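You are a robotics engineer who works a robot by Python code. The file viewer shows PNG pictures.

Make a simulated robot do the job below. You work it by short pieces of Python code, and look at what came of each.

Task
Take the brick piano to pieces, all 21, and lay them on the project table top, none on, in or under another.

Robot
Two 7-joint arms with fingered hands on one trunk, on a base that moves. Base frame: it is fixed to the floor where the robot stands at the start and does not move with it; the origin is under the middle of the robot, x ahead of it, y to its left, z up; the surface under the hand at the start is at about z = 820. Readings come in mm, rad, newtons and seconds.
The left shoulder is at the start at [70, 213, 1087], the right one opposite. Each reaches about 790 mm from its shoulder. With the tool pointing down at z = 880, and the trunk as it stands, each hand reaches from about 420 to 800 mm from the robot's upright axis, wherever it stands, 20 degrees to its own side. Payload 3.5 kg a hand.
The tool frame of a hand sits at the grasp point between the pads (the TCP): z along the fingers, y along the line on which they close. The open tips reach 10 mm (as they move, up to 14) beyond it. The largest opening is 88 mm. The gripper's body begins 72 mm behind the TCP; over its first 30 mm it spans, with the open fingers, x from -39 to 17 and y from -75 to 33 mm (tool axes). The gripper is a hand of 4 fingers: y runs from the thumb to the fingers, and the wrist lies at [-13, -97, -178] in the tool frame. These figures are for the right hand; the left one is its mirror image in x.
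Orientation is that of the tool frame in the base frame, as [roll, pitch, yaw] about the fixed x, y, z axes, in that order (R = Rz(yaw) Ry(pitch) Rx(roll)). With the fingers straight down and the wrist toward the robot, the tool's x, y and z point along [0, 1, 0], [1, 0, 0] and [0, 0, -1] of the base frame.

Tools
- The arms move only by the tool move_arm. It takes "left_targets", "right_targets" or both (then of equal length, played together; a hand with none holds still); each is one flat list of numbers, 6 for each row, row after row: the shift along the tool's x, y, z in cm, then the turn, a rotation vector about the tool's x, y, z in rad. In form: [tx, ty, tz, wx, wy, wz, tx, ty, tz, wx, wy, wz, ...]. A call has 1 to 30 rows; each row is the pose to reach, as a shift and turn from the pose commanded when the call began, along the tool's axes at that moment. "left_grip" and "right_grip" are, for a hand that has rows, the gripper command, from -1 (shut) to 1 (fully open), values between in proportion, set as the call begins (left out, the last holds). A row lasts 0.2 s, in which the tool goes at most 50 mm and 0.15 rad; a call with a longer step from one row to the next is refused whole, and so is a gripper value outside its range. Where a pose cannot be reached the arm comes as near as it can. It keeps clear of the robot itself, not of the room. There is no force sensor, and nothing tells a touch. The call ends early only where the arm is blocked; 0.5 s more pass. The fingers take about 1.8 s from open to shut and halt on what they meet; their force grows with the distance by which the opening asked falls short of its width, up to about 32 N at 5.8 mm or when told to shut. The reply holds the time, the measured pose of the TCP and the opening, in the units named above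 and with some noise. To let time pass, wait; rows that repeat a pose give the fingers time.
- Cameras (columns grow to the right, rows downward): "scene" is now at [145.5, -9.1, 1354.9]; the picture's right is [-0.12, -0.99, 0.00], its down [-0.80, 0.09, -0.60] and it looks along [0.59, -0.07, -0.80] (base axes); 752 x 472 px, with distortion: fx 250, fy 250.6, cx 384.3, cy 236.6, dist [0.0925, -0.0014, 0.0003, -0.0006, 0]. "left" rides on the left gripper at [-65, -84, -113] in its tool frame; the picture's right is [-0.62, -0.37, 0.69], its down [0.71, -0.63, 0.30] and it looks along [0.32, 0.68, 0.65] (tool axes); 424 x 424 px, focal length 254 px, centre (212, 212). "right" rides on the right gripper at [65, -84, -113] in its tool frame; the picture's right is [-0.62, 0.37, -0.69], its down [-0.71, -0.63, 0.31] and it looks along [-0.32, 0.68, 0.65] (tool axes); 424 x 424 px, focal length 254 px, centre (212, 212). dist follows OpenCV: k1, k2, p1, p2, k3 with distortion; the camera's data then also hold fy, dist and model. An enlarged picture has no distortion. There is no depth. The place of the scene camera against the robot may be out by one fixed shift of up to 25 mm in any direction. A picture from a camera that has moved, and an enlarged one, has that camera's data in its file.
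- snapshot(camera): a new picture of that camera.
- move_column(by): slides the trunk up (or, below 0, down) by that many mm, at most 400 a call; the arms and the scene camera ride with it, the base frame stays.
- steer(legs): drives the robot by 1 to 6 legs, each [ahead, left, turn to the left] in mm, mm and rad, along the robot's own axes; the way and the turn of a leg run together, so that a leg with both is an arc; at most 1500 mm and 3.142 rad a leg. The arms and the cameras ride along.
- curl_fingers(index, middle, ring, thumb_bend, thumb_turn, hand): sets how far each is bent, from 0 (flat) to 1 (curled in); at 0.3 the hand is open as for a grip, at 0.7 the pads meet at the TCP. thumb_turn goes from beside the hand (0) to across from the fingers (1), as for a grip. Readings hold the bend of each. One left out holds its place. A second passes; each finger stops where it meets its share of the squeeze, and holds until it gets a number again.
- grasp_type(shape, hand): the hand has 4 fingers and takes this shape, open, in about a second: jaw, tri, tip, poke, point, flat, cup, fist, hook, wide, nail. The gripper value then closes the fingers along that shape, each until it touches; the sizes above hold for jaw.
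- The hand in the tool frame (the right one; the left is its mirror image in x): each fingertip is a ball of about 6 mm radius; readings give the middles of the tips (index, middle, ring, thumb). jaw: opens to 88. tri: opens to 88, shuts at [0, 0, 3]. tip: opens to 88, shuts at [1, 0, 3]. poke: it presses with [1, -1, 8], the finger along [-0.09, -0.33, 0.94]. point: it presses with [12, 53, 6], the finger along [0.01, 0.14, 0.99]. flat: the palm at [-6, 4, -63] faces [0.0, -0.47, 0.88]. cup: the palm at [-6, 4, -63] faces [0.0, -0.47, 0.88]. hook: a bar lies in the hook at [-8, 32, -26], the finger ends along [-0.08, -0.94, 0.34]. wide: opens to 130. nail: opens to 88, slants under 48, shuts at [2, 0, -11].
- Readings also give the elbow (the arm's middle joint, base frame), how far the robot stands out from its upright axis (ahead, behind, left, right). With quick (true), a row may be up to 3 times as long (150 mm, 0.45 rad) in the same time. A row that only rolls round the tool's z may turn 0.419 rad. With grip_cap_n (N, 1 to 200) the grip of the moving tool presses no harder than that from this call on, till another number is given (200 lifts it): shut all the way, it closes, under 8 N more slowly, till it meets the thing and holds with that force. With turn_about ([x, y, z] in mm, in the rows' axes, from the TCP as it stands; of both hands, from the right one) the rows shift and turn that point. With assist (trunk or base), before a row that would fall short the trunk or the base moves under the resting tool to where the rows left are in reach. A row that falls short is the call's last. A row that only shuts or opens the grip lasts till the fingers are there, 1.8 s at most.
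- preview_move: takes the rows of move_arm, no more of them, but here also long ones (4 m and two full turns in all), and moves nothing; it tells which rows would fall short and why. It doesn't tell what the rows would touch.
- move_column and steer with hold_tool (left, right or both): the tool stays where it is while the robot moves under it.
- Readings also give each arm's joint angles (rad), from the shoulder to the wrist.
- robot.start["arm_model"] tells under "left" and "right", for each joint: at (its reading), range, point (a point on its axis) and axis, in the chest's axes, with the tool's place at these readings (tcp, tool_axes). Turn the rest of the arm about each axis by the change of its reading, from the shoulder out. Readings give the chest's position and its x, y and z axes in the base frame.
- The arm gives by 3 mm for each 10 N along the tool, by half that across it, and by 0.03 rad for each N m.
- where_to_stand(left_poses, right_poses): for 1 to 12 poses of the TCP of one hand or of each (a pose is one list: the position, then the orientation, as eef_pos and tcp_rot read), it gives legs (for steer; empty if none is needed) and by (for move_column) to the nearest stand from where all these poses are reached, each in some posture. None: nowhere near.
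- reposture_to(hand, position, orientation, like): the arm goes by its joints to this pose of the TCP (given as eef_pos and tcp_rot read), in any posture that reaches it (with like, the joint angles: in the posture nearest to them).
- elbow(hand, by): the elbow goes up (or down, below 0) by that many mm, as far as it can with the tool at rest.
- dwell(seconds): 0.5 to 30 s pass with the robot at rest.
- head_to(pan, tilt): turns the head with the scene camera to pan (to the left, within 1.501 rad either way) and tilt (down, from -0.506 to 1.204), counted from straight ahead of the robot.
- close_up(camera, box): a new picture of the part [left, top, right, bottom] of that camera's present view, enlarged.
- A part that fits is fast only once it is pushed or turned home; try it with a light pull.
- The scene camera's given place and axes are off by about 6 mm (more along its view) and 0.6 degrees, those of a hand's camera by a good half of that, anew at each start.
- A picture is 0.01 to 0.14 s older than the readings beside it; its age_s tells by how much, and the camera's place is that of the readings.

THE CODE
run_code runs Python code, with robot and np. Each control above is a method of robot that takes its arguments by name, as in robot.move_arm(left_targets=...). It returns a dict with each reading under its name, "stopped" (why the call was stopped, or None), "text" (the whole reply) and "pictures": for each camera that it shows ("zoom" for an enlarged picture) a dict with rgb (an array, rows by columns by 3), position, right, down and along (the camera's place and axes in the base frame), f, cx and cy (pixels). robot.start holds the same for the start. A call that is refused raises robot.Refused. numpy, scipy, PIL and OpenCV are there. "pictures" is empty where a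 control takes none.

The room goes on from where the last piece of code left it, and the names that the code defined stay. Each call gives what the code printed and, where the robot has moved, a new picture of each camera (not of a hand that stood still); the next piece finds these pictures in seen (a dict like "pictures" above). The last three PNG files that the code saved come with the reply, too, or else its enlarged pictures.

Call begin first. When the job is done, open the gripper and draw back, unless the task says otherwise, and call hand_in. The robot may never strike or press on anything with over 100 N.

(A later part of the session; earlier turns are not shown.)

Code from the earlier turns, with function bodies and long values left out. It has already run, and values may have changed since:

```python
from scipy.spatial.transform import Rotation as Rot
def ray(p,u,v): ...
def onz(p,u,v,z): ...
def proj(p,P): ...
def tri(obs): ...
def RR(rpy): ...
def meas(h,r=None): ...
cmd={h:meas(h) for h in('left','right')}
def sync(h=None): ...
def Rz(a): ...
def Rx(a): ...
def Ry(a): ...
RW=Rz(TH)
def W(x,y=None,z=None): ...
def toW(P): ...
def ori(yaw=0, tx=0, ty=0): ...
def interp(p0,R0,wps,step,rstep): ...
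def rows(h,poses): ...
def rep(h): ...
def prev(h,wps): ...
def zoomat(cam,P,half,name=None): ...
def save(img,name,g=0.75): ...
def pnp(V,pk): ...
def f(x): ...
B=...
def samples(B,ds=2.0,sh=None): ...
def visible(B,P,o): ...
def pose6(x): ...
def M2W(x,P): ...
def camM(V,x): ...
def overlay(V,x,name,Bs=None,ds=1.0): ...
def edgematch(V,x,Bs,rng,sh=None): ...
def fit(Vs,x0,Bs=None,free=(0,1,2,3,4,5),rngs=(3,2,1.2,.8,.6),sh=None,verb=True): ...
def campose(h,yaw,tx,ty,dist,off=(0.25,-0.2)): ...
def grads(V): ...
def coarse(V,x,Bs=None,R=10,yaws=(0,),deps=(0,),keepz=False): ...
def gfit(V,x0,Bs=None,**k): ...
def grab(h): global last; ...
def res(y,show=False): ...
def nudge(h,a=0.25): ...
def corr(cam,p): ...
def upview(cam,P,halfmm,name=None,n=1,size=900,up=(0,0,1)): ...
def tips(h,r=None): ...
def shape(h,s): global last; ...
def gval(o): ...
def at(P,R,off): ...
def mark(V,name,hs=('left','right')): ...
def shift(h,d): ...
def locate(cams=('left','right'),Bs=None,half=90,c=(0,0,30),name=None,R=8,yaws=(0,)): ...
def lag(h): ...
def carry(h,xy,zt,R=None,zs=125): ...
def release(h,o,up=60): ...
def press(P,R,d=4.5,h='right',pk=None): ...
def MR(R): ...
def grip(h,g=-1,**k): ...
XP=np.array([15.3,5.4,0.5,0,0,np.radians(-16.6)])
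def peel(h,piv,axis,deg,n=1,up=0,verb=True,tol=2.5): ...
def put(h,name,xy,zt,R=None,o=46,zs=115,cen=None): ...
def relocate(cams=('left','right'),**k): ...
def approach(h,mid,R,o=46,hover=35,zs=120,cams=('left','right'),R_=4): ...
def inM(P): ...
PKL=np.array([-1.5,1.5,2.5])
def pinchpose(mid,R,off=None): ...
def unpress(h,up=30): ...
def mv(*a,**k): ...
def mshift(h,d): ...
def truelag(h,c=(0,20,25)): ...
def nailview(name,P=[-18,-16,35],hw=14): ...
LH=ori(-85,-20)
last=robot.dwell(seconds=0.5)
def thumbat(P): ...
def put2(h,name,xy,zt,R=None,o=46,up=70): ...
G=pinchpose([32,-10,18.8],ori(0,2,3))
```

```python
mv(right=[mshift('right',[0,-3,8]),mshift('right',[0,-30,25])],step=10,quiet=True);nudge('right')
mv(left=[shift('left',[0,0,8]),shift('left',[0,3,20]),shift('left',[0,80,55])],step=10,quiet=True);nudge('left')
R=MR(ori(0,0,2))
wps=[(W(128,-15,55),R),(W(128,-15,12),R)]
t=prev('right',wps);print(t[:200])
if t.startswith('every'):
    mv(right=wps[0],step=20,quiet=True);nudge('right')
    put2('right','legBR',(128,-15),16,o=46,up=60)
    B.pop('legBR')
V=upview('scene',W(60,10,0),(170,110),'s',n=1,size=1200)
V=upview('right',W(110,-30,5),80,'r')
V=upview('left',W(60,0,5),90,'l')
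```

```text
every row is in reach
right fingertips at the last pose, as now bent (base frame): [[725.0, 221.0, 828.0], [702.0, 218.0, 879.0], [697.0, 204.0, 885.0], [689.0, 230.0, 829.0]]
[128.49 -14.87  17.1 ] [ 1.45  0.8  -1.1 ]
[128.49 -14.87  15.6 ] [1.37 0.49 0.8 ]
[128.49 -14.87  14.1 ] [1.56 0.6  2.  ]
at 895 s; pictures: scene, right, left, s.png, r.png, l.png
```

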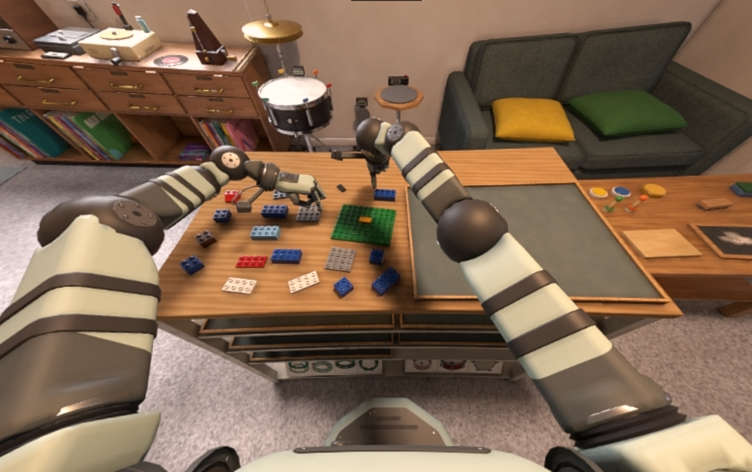

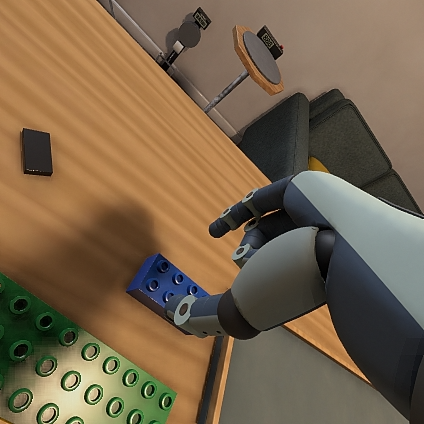

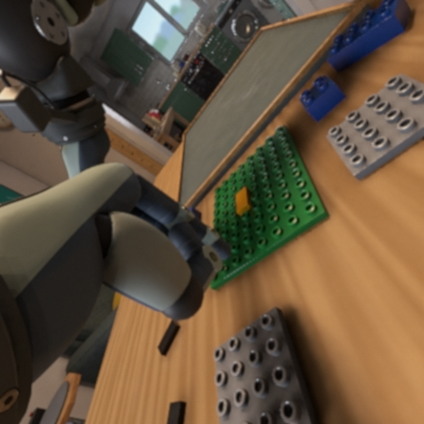

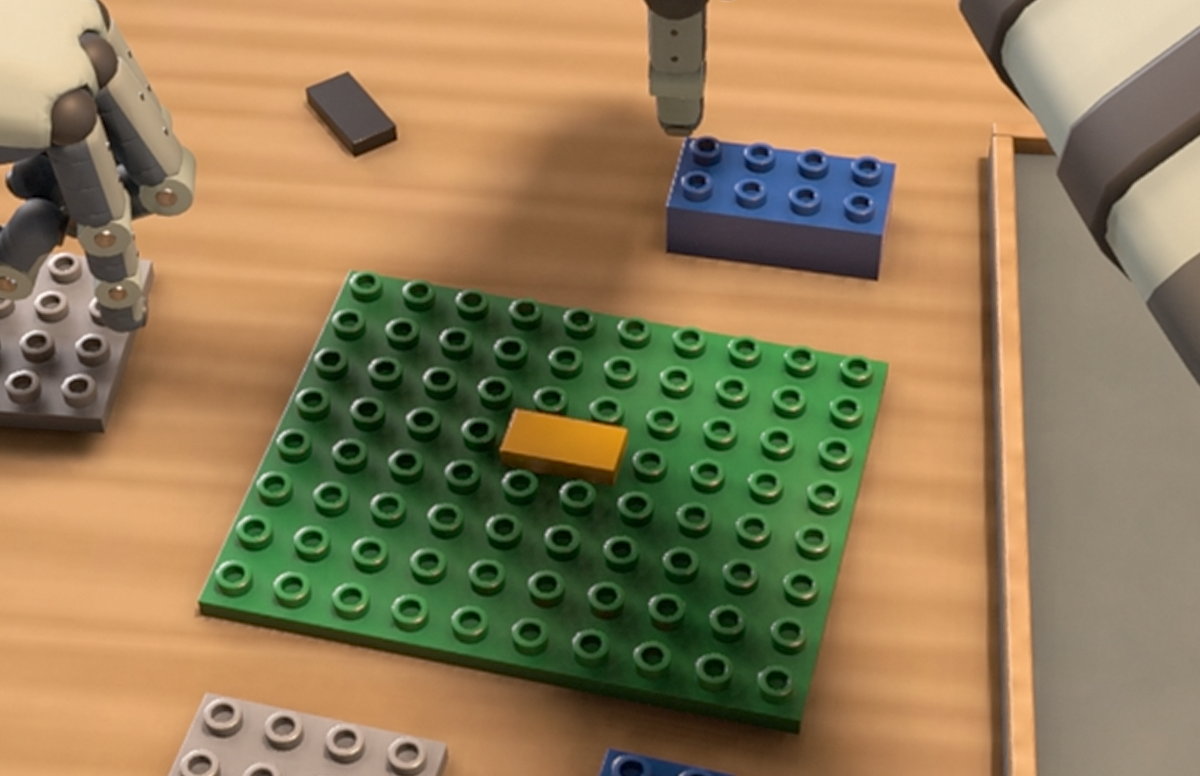

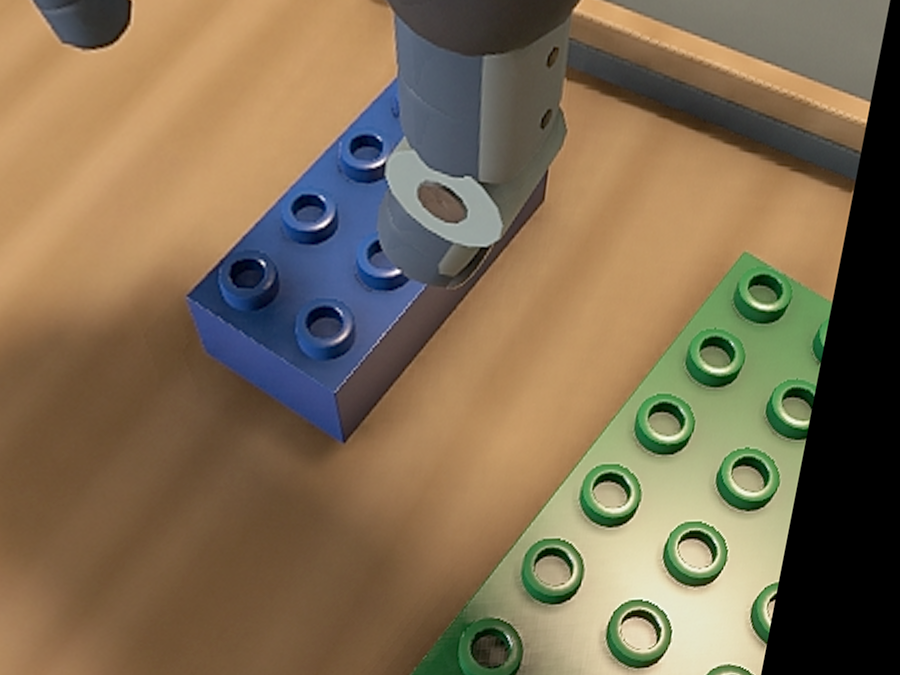

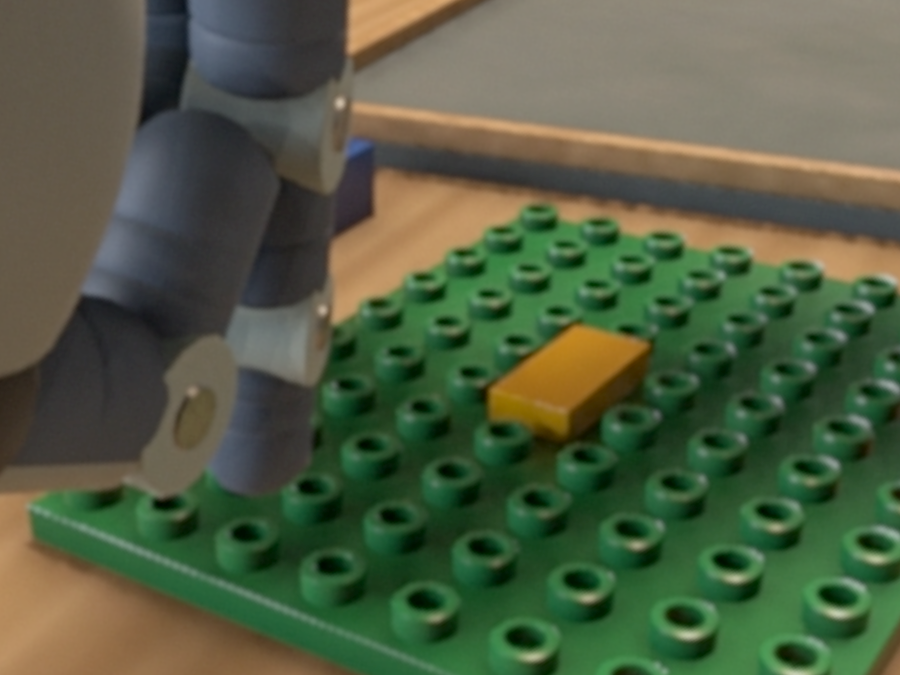

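```python
mv(right=(W(40,-30,80),MR(ori(0,0))),step=25,quiet=True);nudge('right')
relocate(('right',),R=4,c=(0,0,8))
print(LH is not None,PKL)
press([0,48,6.4],LH,4.5,h='left',pk=PKL)
print(lag('left'))
shape('right','nail')
mv(rg=gval(27),quiet=True,hold=3)
print(last['right_opening'],np.array(last['right_fingertips'])[[0,3]])
OFF=[1.5,0,-11]
G=pinchpose([8,0,17.3],ori(0,0))
print(prev('right',[(G[0]+[0,0,40],G[1]),G,(G[0]+[0,0,30],G[1]),(W(120,42,35),G[1]),(W(120,42,-3),G[1])])[:300])
```

```text
!! right hand out of reach, approached as far as the arm can: row 4 (row 4: joint 3, 5 at its end (1 is at the shoulder); short by 13.0 mm and 0.0 rad)
Traceback (most recent call last):
  File "code132", line 1, in <module>
    mv(right=(W(40,-30,80),MR(ori(0,0))),step=25,quiet=True);nudge('right')
    ~~^^^^^^^^^^^^^^^^^^^^^^^^^^^^^^^^^^^^^^^^^^^^^^^^^^^^^^
  File "code64", line 12, in mv
    raise RuntimeError('move fell short or stopped')
RuntimeError: move fell short or stopped
at 896 s; pictures: scene, right
```

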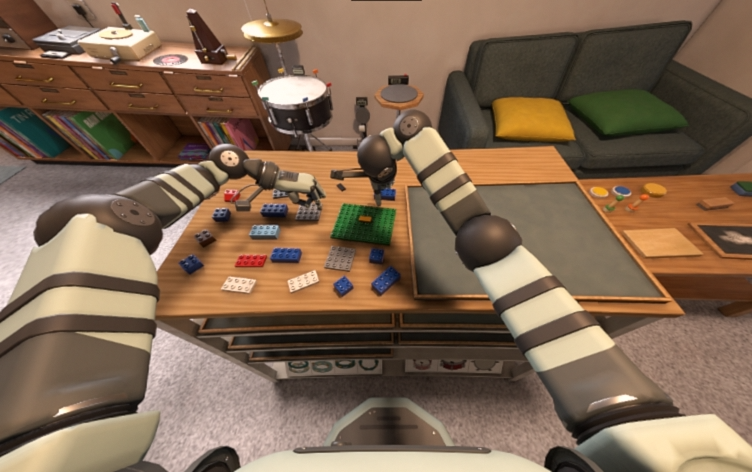

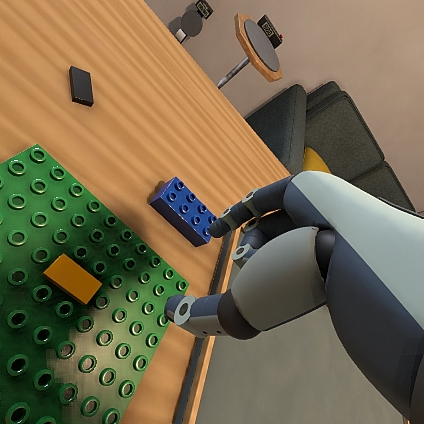

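```python
print(last['text'])
for j in robot.start['arm_model']['right']['joints'] if 'joints' in robot.start['arm_model']['right'] else [robot.start['arm_model']['right']]: print(j)
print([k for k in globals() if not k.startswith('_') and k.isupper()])
```

```text
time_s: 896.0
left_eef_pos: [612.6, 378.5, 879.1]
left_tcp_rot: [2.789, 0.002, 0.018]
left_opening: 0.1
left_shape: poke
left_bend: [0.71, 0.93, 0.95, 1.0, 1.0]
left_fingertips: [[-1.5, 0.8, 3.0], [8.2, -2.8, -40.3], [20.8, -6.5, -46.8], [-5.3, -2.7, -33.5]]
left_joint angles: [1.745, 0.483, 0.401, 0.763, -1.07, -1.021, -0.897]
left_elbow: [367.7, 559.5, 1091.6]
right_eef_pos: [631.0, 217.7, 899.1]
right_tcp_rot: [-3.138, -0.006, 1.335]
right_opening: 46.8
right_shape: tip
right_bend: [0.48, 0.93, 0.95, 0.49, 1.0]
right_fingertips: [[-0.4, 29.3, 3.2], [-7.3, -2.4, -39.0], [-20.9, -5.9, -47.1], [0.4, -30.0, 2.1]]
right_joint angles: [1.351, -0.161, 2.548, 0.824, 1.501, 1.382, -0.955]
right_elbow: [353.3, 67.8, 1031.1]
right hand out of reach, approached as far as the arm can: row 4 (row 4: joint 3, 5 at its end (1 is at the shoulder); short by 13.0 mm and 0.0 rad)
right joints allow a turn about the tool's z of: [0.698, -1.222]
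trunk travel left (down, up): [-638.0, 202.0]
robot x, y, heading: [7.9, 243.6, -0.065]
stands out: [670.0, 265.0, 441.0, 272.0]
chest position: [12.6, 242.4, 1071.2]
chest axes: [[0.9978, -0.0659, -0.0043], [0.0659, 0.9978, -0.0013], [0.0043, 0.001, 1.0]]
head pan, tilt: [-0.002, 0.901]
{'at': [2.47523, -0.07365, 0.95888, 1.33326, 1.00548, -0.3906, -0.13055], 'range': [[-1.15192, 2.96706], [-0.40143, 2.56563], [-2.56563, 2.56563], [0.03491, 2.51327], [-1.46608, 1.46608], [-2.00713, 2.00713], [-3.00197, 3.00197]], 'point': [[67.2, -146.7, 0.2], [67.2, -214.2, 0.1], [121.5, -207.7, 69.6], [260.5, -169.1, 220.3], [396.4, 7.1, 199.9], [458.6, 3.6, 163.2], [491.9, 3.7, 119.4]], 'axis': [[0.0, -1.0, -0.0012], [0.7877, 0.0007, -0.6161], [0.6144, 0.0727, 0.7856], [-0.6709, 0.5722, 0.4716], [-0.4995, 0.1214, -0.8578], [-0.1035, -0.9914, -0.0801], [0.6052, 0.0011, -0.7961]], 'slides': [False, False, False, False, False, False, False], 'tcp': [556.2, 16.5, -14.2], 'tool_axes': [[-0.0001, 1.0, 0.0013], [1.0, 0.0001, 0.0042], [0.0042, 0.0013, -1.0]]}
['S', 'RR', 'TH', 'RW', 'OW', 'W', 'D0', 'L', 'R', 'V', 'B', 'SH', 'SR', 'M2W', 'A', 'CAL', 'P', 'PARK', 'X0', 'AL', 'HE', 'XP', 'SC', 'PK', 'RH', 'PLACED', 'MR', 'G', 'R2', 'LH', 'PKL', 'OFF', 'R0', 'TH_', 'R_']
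at 896 s; pictures: none, as the robot has not moved
```

```python
last=robot.elbow(hand='right',by=200)
print(last['text'][-900:]);print(last['right_joint angles'],last['right_elbow'],toW(np.array(last['right_eef_pos'])))
sync('right')
```

```text
-1.5, 0.8, 3.0], [8.2, -2.8, -40.3], [20.8, -6.5, -46.8], [-5.3, -2.7, -33.5]]
left_joint angles: [1.745, 0.483, 0.401, 0.763, -1.07, -1.021, -0.897]
left_elbow: [367.7, 559.5, 1091.6]
right_eef_pos: [630.9, 217.7, 898.9]
right_tcp_rot: [-3.136, -0.006, 1.335]
right_opening: 46.8
right_shape: tip
right_bend: [0.48, 0.93, 0.95, 0.49, 1.0]
right_fingertips: [[-0.4, 29.3, 3.2], [-7.3, -2.4, -39.0], [-20.9, -5.9, -47.1], [0.4, -30.0, 2.1]]
right_joint angles: [1.351, -0.162, 2.548, 0.824, 1.503, 1.382, -0.955]
right_elbow: [353.3, 67.8, 1031.1]
right hand out of reach, approached as far as the arm can: row 1
trunk travel left (down, up): [-638.0, 202.0]
robot x, y, heading: [7.9, 243.6, -0.065]
stands out: [670.0, 265.0, 441.0, 272.0]
chest position: [12.7, 242.4, 1071.2]
chest axes: [[0.9978, -0.0658, -0.0043], [0.0658, 0.9978, -0.0013], [0.0044, 0.001, 1.0]]
head pan, tilt: [-0.002, 0.901]
[1.351, -0.162, 2.548, 0.824, 1.503, 1.382, -0.955] [353.3, 67.8, 1031.1] [ 53.19 -28.06  79.49]
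at 897 s; pictures: scene
```

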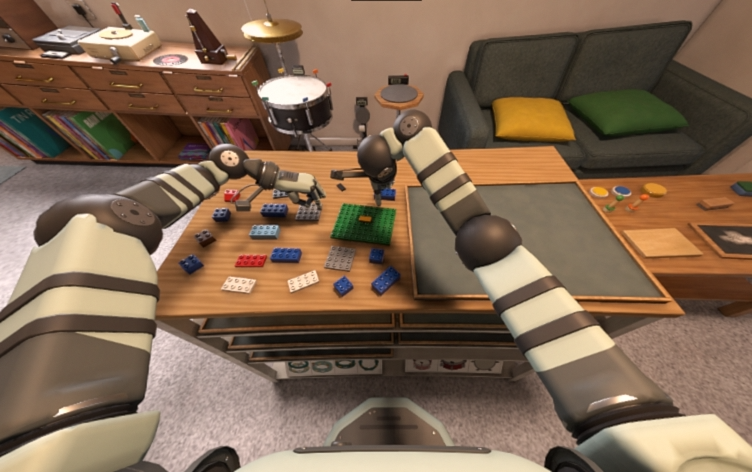

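```python
last=robot.move_column(by=130);sync('left');sync('right')
print(toW(cmd['right'][0]),toW(cmd['left'][0]))
R=MR(ori(10,0));P=W(20,-90,220)
try:
    last=robot.reposture_to(hand='right',position=list(map(float,P)),orientation=list(map(float,Rot.from_matrix(R).as_euler('xyz'))),like=[2.3,0.1,1.0,1.1,1.0,-0.4,-0.1])
    sync('right');sync('left')
    print(last['stopped'],last['right_joint angles'],last['right_elbow'],toW(cmd['right'][0]),last['chest position'])
except robot.Refused as e: print('refused',e)
```

```text
[ 53.48 -27.84 208.49] [ 26.54 132.63 189.89]
None [2.171, 0.129, 0.913, 1.552, 0.902, 0.04, -0.152] [316.3, -5.3, 1359.0] [ 20.69 -89.74 219.19] [11.8, 241.2, 1205.4]
at 902 s; pictures: scene, right, left
```

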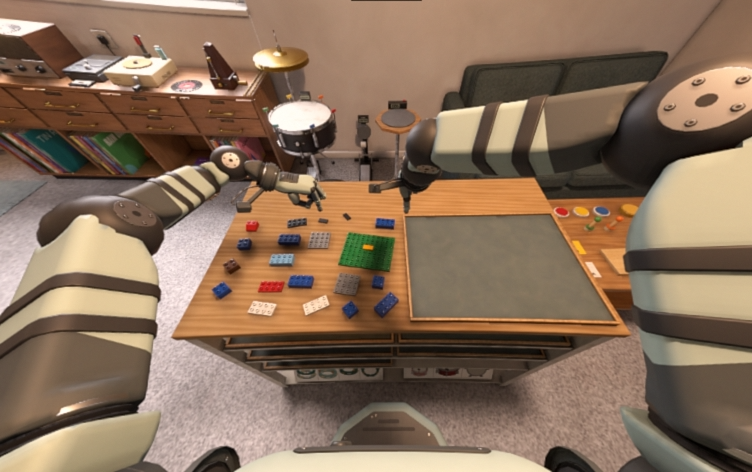

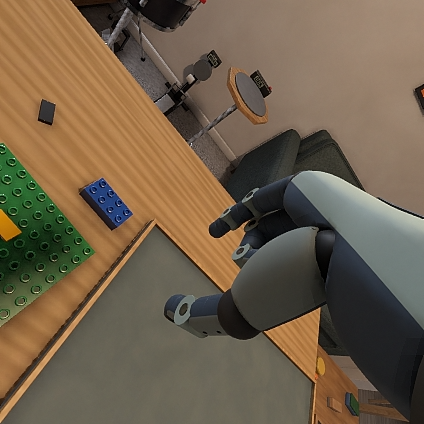

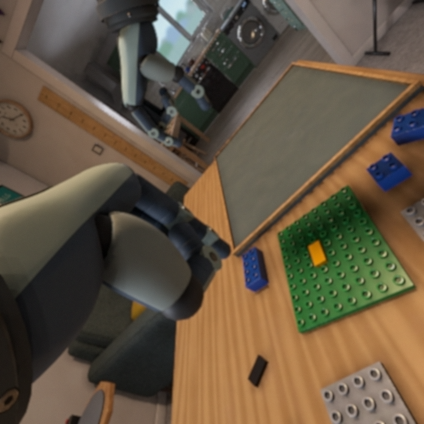

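```python
last=robot.move_column(by=-120);sync('left');sync('right')
print(toW(cmd['right'][0]),toW(cmd['left'][0]))
mv(right=(W(30,-30,80),MR(ori(0,0))),step=25,quiet=True);nudge('right')
relocate(('right',),R=4,c=(0,0,8))
press([0,48,6.4],LH,4.5,h='left',pk=PKL)
print(lag('left'))
shape('right','nail')
mv(rg=gval(27),quiet=True,hold=3)
print(last['right_opening'],np.array(last['right_fingertips'])[[0,3]])
OFF=[1.5,0,-11]
G=pinchpose([8,0,17.3],ori(0,0))
print(prev('right',[(G[0]+[0,0,40],G[1]),G,(G[0]+[0,0,30],G[1]),(W(-92,-70,45),ori(80,0)),(W(-92,-70,-3),ori(80,0))])[:300])
```

```text
[ 20.68 -89.64 102.09] [ 26.46 132.22  71.99]
right sees model at [20.75 17.74  0.31] [ 0.12  0.28 -9.  ]
left at [30.18 66.93 13.19] err [ 0.62 -0.61  2.96] rot [-0.36 -0.15 -0.13] open 0.1
tip [28.49 65.62 11.81]
[ 0.62 -0.61  2.96]
26.9 [[  1.2  20.4  -9.7]
 [  0.8 -20.1 -12.1]]
every row is in reach
right fingertips at the last pose, as now bent (base frame): [[486.0, 205.0, 825.0], [488.0, 180.0, 855.0], [501.0, 174.0, 862.0], [476.0, 166.0, 826.0]]
at 913 s; pictures: scene, right, left, 1576_zoom.png
```

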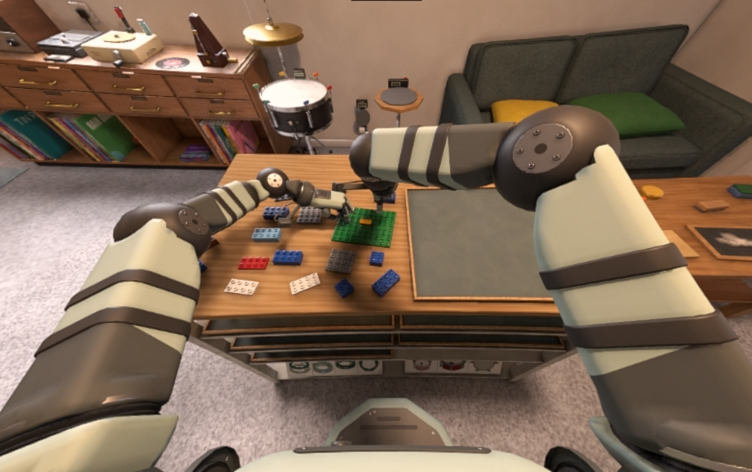

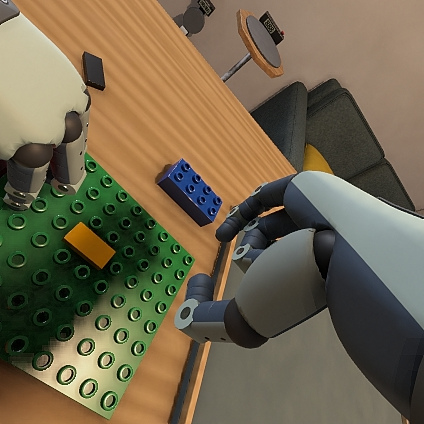

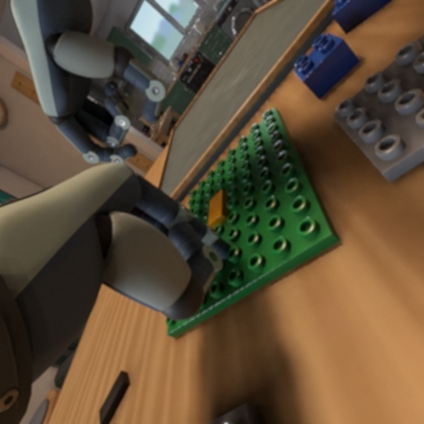

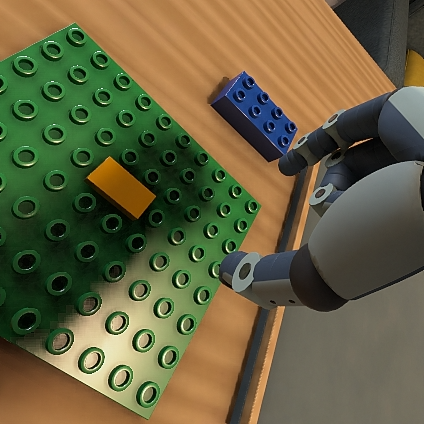

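```python
mv(left=shift('left',[0,0,-2]),quiet=True)
G=pinchpose([8,0,17.3],ori(0,0))
mv(right=(G[0]+[0,0,30],G[1]),step=15,quiet=True);nudge('right')
relocate(('right',),R=4,c=(0,0,8))
G=pinchpose([8,0,17.3],ori(0,0))
mv(right=(G[0]+[0,0,9],G[1]),step=8,quiet=True);nudge('right')
mv(right=(G[0]+[0,0,3],G[1]),step=3,quiet=True)
print(lag('left'),lag('right'),[inM(t) for t in tips('right')[[0,3]]])
V=upview('left',M2W(XP,[8,0,14]),35,'l')
V=upview('right',M2W(XP,[8,0,14]),35,'r')
```

```text
right sees model at [20.19 16.42  1.39] [ 0.08  0.35 -8.93]
[ 0.55 -1.02  6.06] [-0.55 -0.47 -1.71] [array([27.95, -0.92, 17.26]), array([-12.54,  -1.21,  19.73])]
at 917 s; pictures: scene, right, l.png, r.png
```

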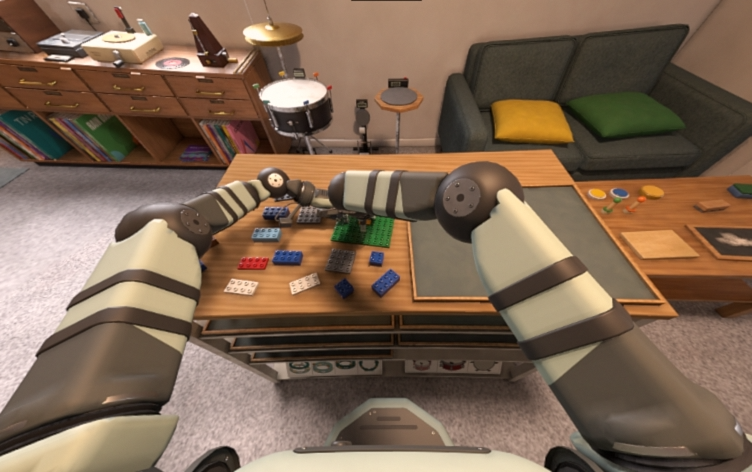

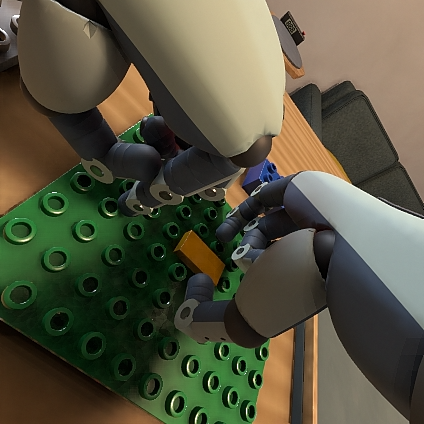

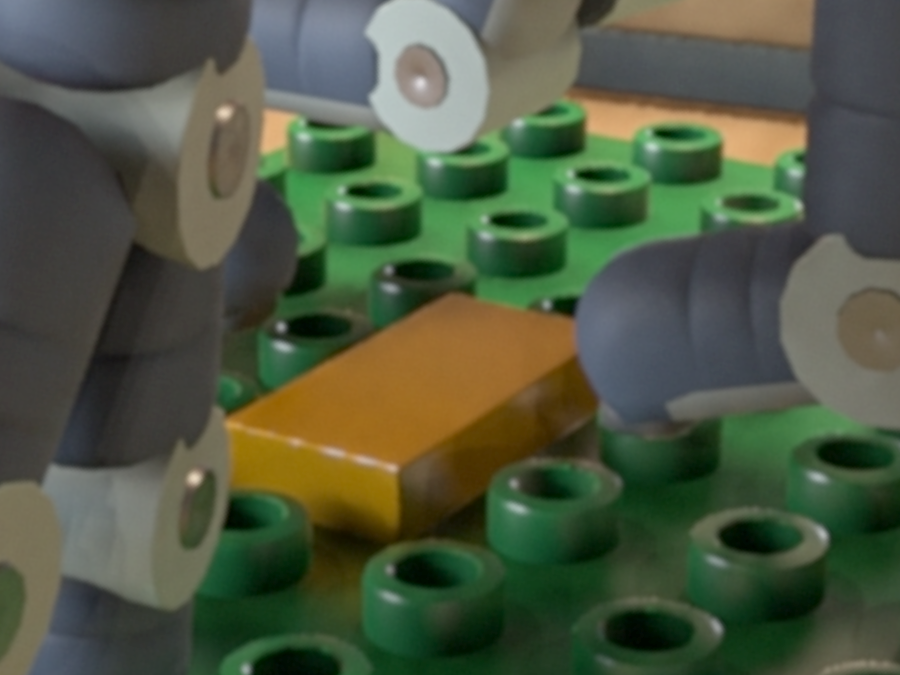

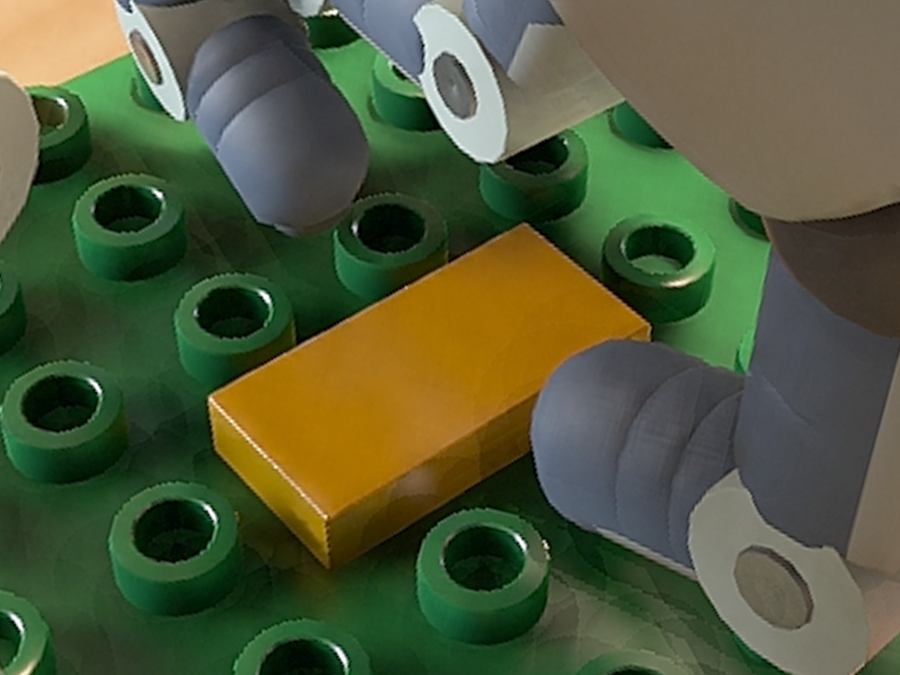

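```python
mv(right=mshift('right',[0.3,0.8,0]),quiet=True)
for i in range(5):
    mv(right=shift('right',[0,0,-1]),quiet=True)
    print(lag('right'),[inM(t) for t in tips('right')[[0,3]]],np.array(last['right_fingertips'])[[0,3]].ravel())
    if lag('right')[2]>0.9: break
V=upview('left',M2W(XP,[0,0,14]),45,'l')
V=upview('right',M2W(XP,[8,0,14]),35,'r')
```

```text
[ 0.98 -0.29 -1.61] [array([29.73,  0.3 , 16.36]), array([-10.77,   0.02,  18.83])] [  1.2  20.4  -9.7   0.8 -20.1 -12.1]
[ 0.18 -0.34  0.69] [array([28.95,  0.12, 17.66]), array([-11.55,  -0.16,  20.13])] [  1.2  20.4  -9.7   0.8 -20.1 -12.1]
[-0.65  0.11 -0.01] [array([28.06,  0.43, 15.96]), array([-12.44,   0.15,  18.43])] [  1.2  20.4  -9.7   0.8 -20.1 -12.1]
[-0.57  0.41  0.79] [array([28.07,  0.75, 15.81]), array([-12.43,   0.47,  18.18])] [  1.2  20.4  -9.7   0.8 -20.1 -12.1]
[ 0.31 -0.83  1.09] [array([28.51,  0.13, 16.95]), array([-10.79,  -0.35,  16.75])] [  1.7  19.8 -11.5   1.1 -19.5 -11.4]
at 922 s; pictures: scene, right, l.png, r.png
```

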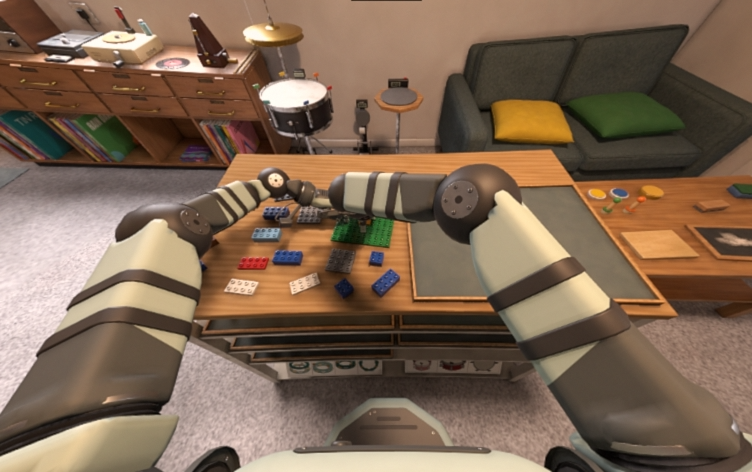

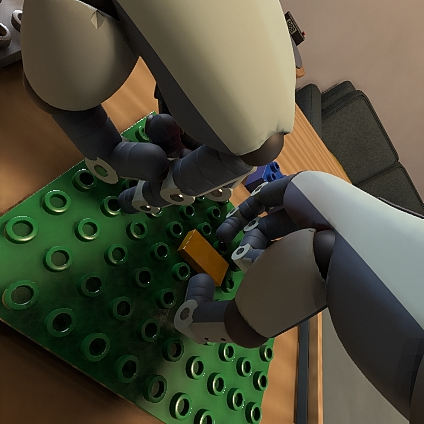

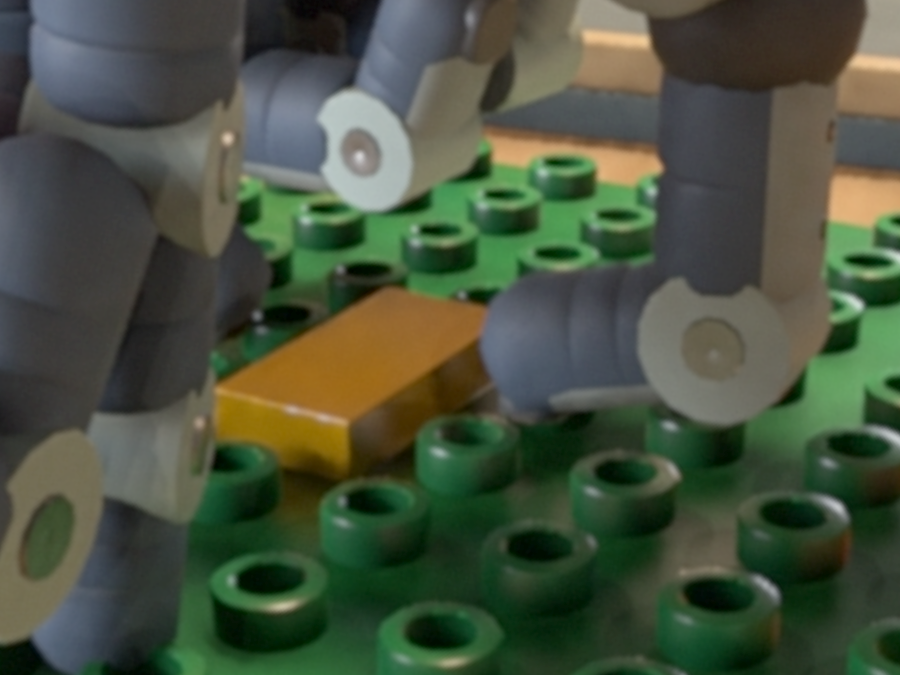

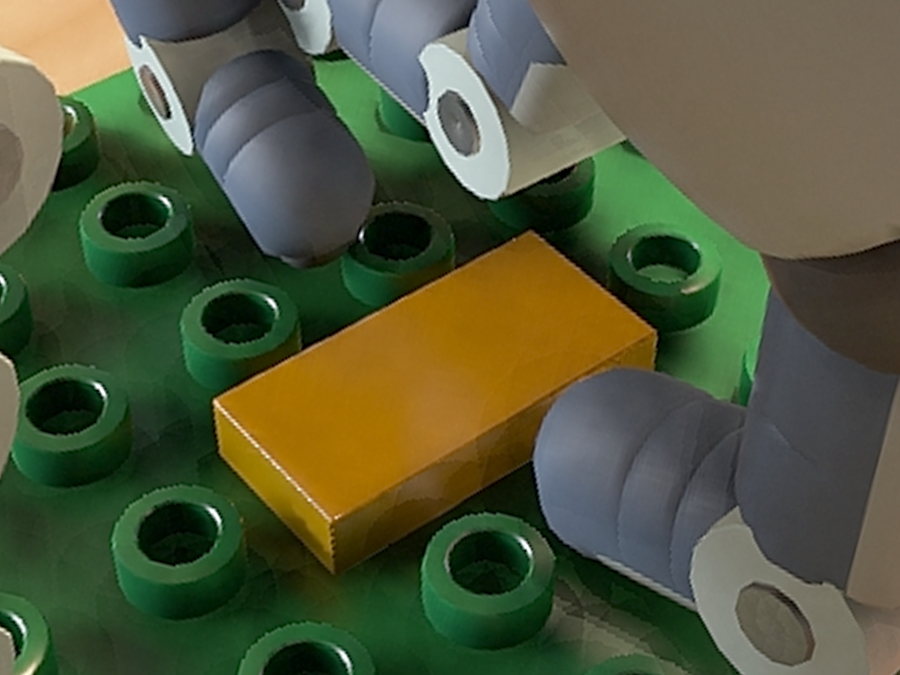

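```python
grip('right',gval(4),grip_cap_n=12)
print(lag('right'),[inM(t) for t in tips('right')[[0,3]]],np.array(last['right_fingertips'])[[0,3]].ravel())
V=upview('left',M2W(XP,[4,0,14]),35,'l')
V=upview('right',M2W(XP,[8,0,14]),35,'r')
```

```text
right grip 11.1 [39.82 15.23 16.31 15.88 18.15 18.67]
[ 1.6  -0.65  1.79] [array([19.58,  1.87, 15.81]), array([-4.53,  1.04, 18.17])] [  3.    9.6  -9.7   2.1 -14.5 -12.1]
at 923 s; pictures: scene, right, l.png, r.png
```

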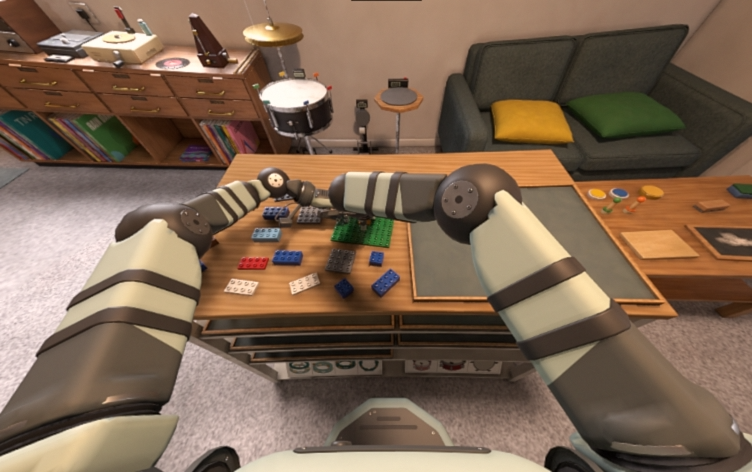

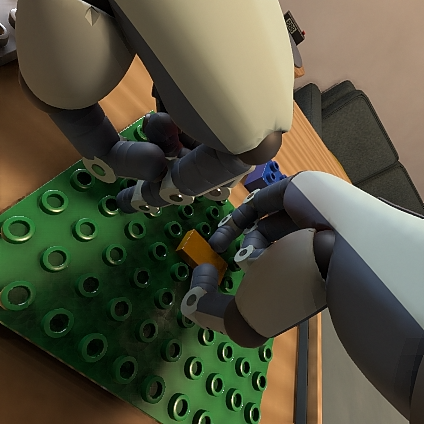

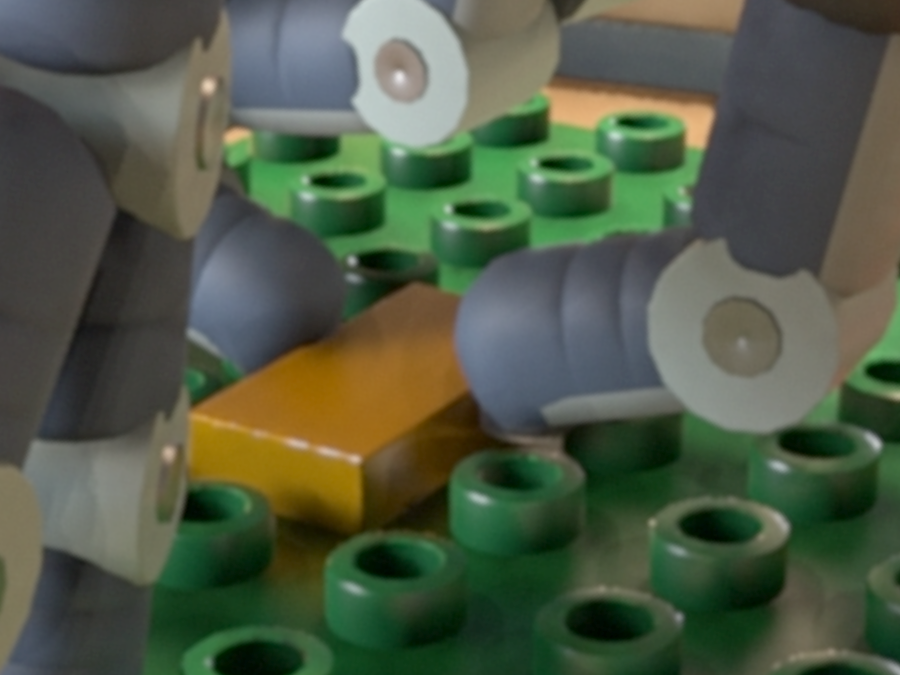

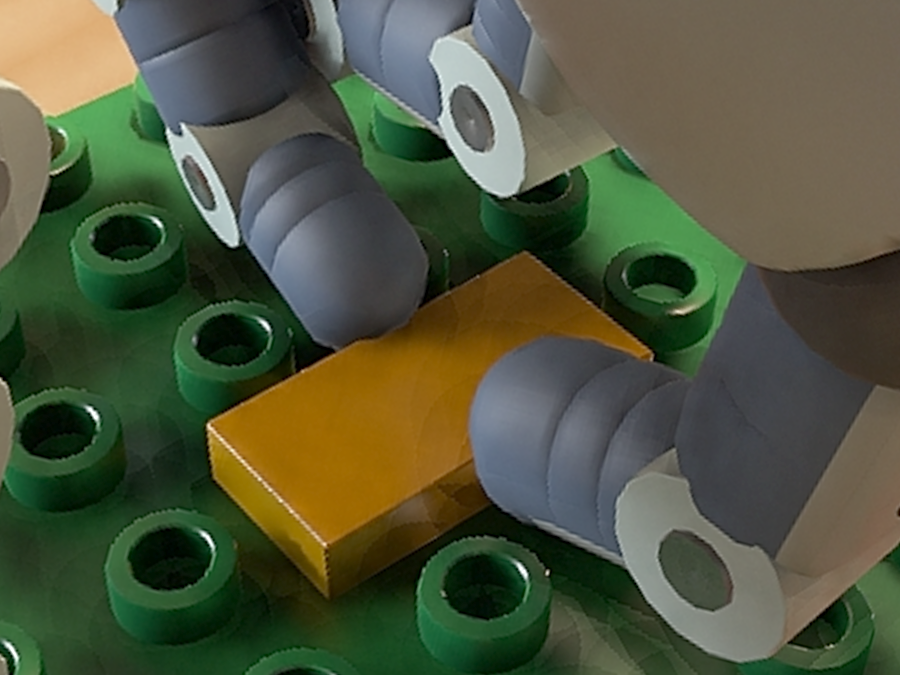

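```python
P=M2W(XP,[16,0,6.4]);ax=RW@Rz(XP[5])@np.array([0,1.,0]);p,R=cmd['right']
wps=[]
for a in (6,12,18):
    Q=Rot.from_rotvec(ax*np.radians(a)).as_matrix();wps.append((P+Q@(p-P)+[0,0,a/6],Q@R))
t=prev('right',wps);print(t[:300])
if t.startswith('every'):
    ok=peel('right',[16,0,6.4],[0,1,0],3,n=4,up=0.6)
V=upview('left',M2W(XP,[4,0,14]),35,'l')
V=upview('right',M2W(XP,[8,0,14]),35,'r')
```

```text
every row is in reach
right fingertips at the last pose, as now bent (base frame): [[621.0, 262.0, 835.0], [617.0, 252.0, 871.0], [614.0, 239.0, 878.0], [599.0, 265.0, 844.0]]
lag [ 1.71 -0.76  1.29] other [ 1.14 -0.78  5.86] open 10.2 [  3.    9.6  -9.7   2.1 -13.7 -10.6]
lag [ 0.2  -1.08  0.28] other [ 1.25 -0.97  5.86] open 8.4 [  4.1   8.6  -9.8   3.2 -14.1 -10.1]
grip changed
at 925 s; pictures: scene, right, l.png, r.png
```

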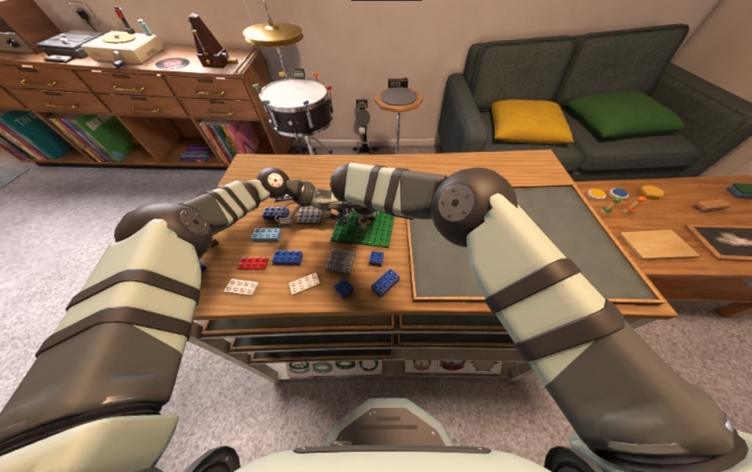

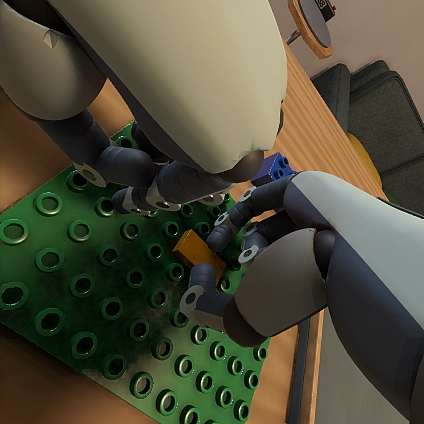

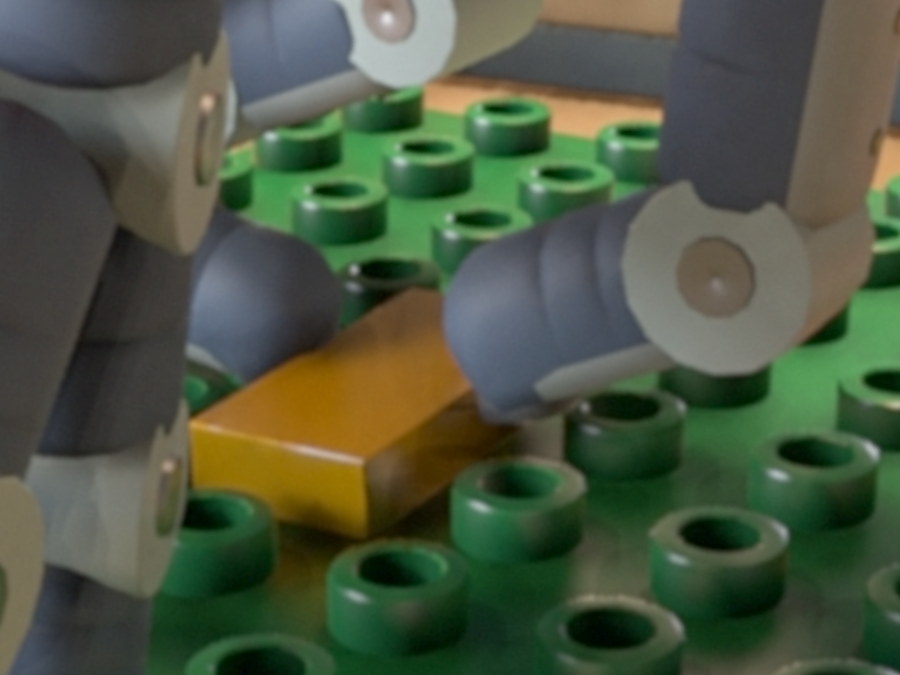

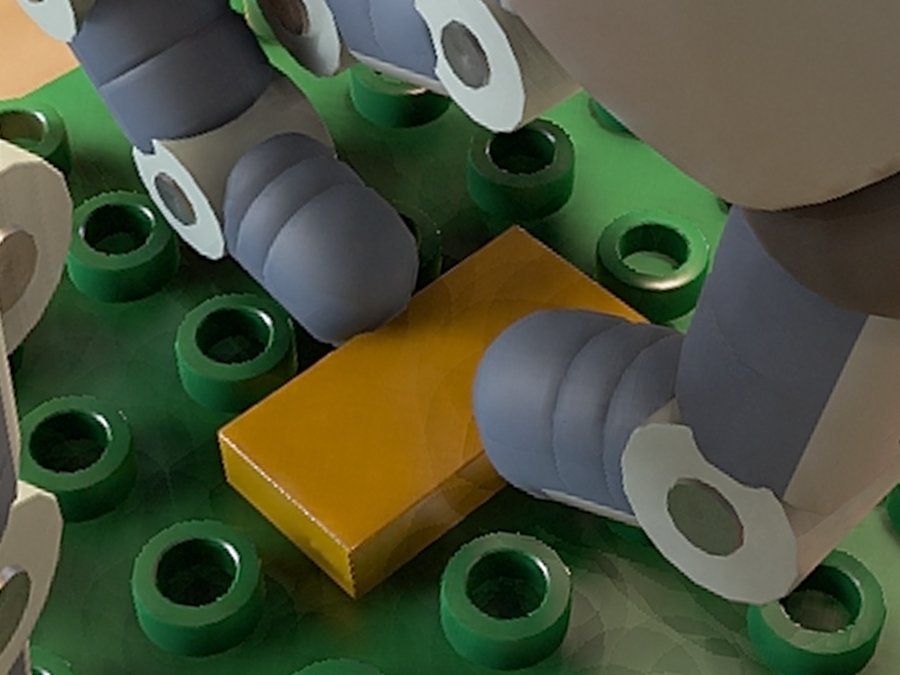

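```python
ok=peel('right',[16,0,7.6],[0,1,0],2,n=3,up=0.2,tol=2.5)
V=upview('left',M2W(XP,[4,0,14]),35,'l')
V=upview('right',M2W(XP,[8,0,14]),35,'r')
```

```text
lag [ 0.23 -0.99  0.2 ] other [ 1.14 -0.78  5.86] open 8.3 [  4.1   8.6  -9.8   3.2 -14.1 -10.1]
lag [ 0.37 -2.59  0.03] other [ 1.23 -0.67  5.76] open 8.3 [  4.1   8.6  -9.8   3.2 -14.1 -10.1]
lag [ 0.38 -2.49  0.05] other [ 1.12 -0.48  5.86] open 8.4 [  3.9   8.6 -11.    3.2 -14.1 -10.1]
at 927 s; pictures: scene, right, l.png, r.png
```

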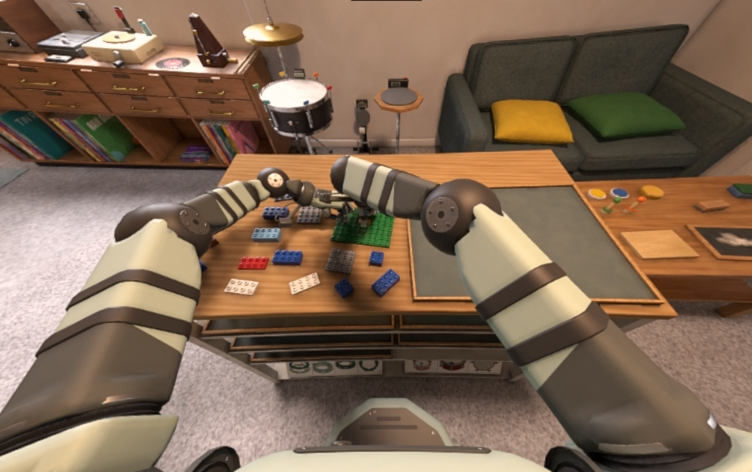

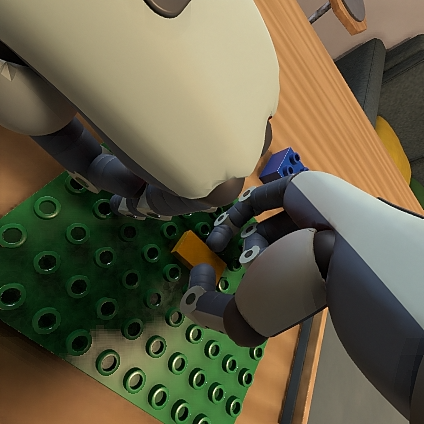

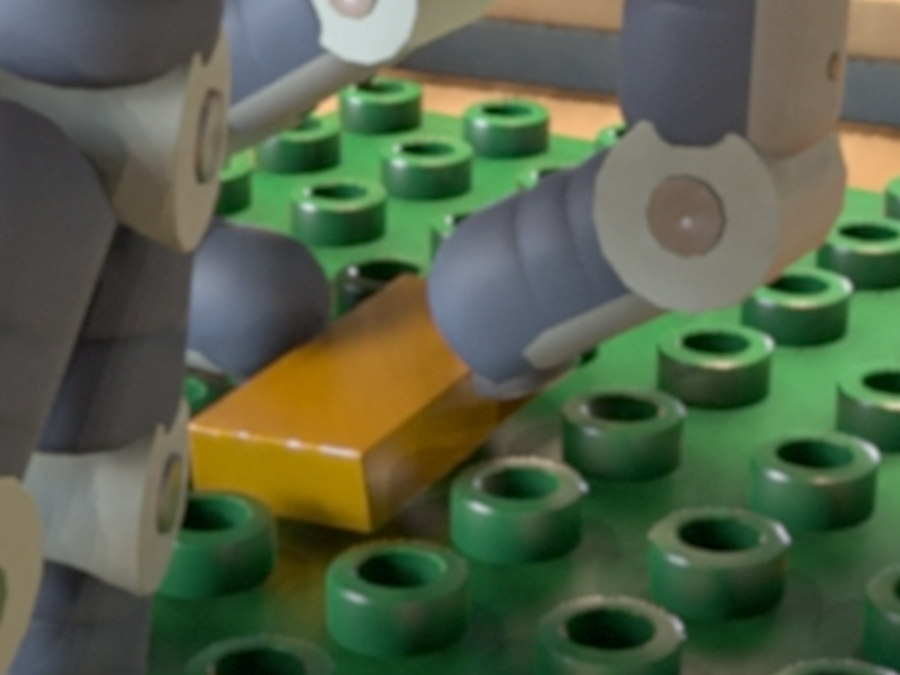

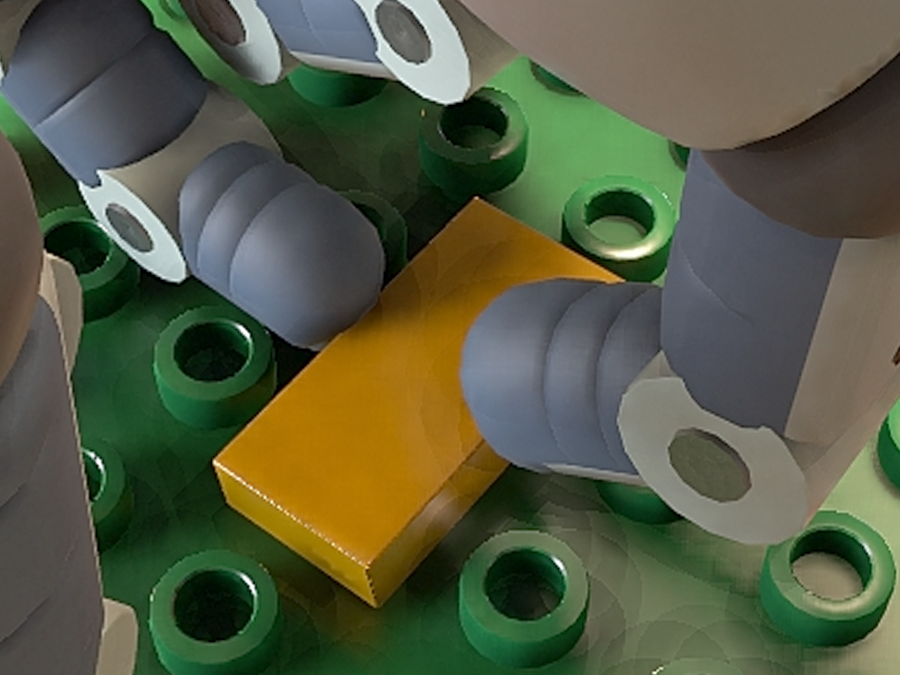

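```python
ok=peel('right',[16,0,8.2],[0,1,0],1.5,n=3,up=1.0,tol=2.5)
V=upview('left',M2W(XP,[4,0,14]),35,'l')
V=upview('right',M2W(XP,[8,0,14]),35,'r')
```

```text
lag [ 1.42  0.18 -0.56] other [ 1.22 -0.47  5.76] open 8.4 [  3.3   9.4  -9.4   1.9 -14.5 -11.1]
lag [ 0.16 -0.4   0.63] other [0.76 0.4  6.16] open 8.8 [  3.   10.5  -9.8   1.9 -14.5 -11.1]
lag [-0.72  0.64 -1.08] other [0.66 0.39 6.26] open 9.0 [  3.1  10.8  -8.8   2.8 -12.5 -11.9]
at 930 s; pictures: scene, right, l.png, r.png
```

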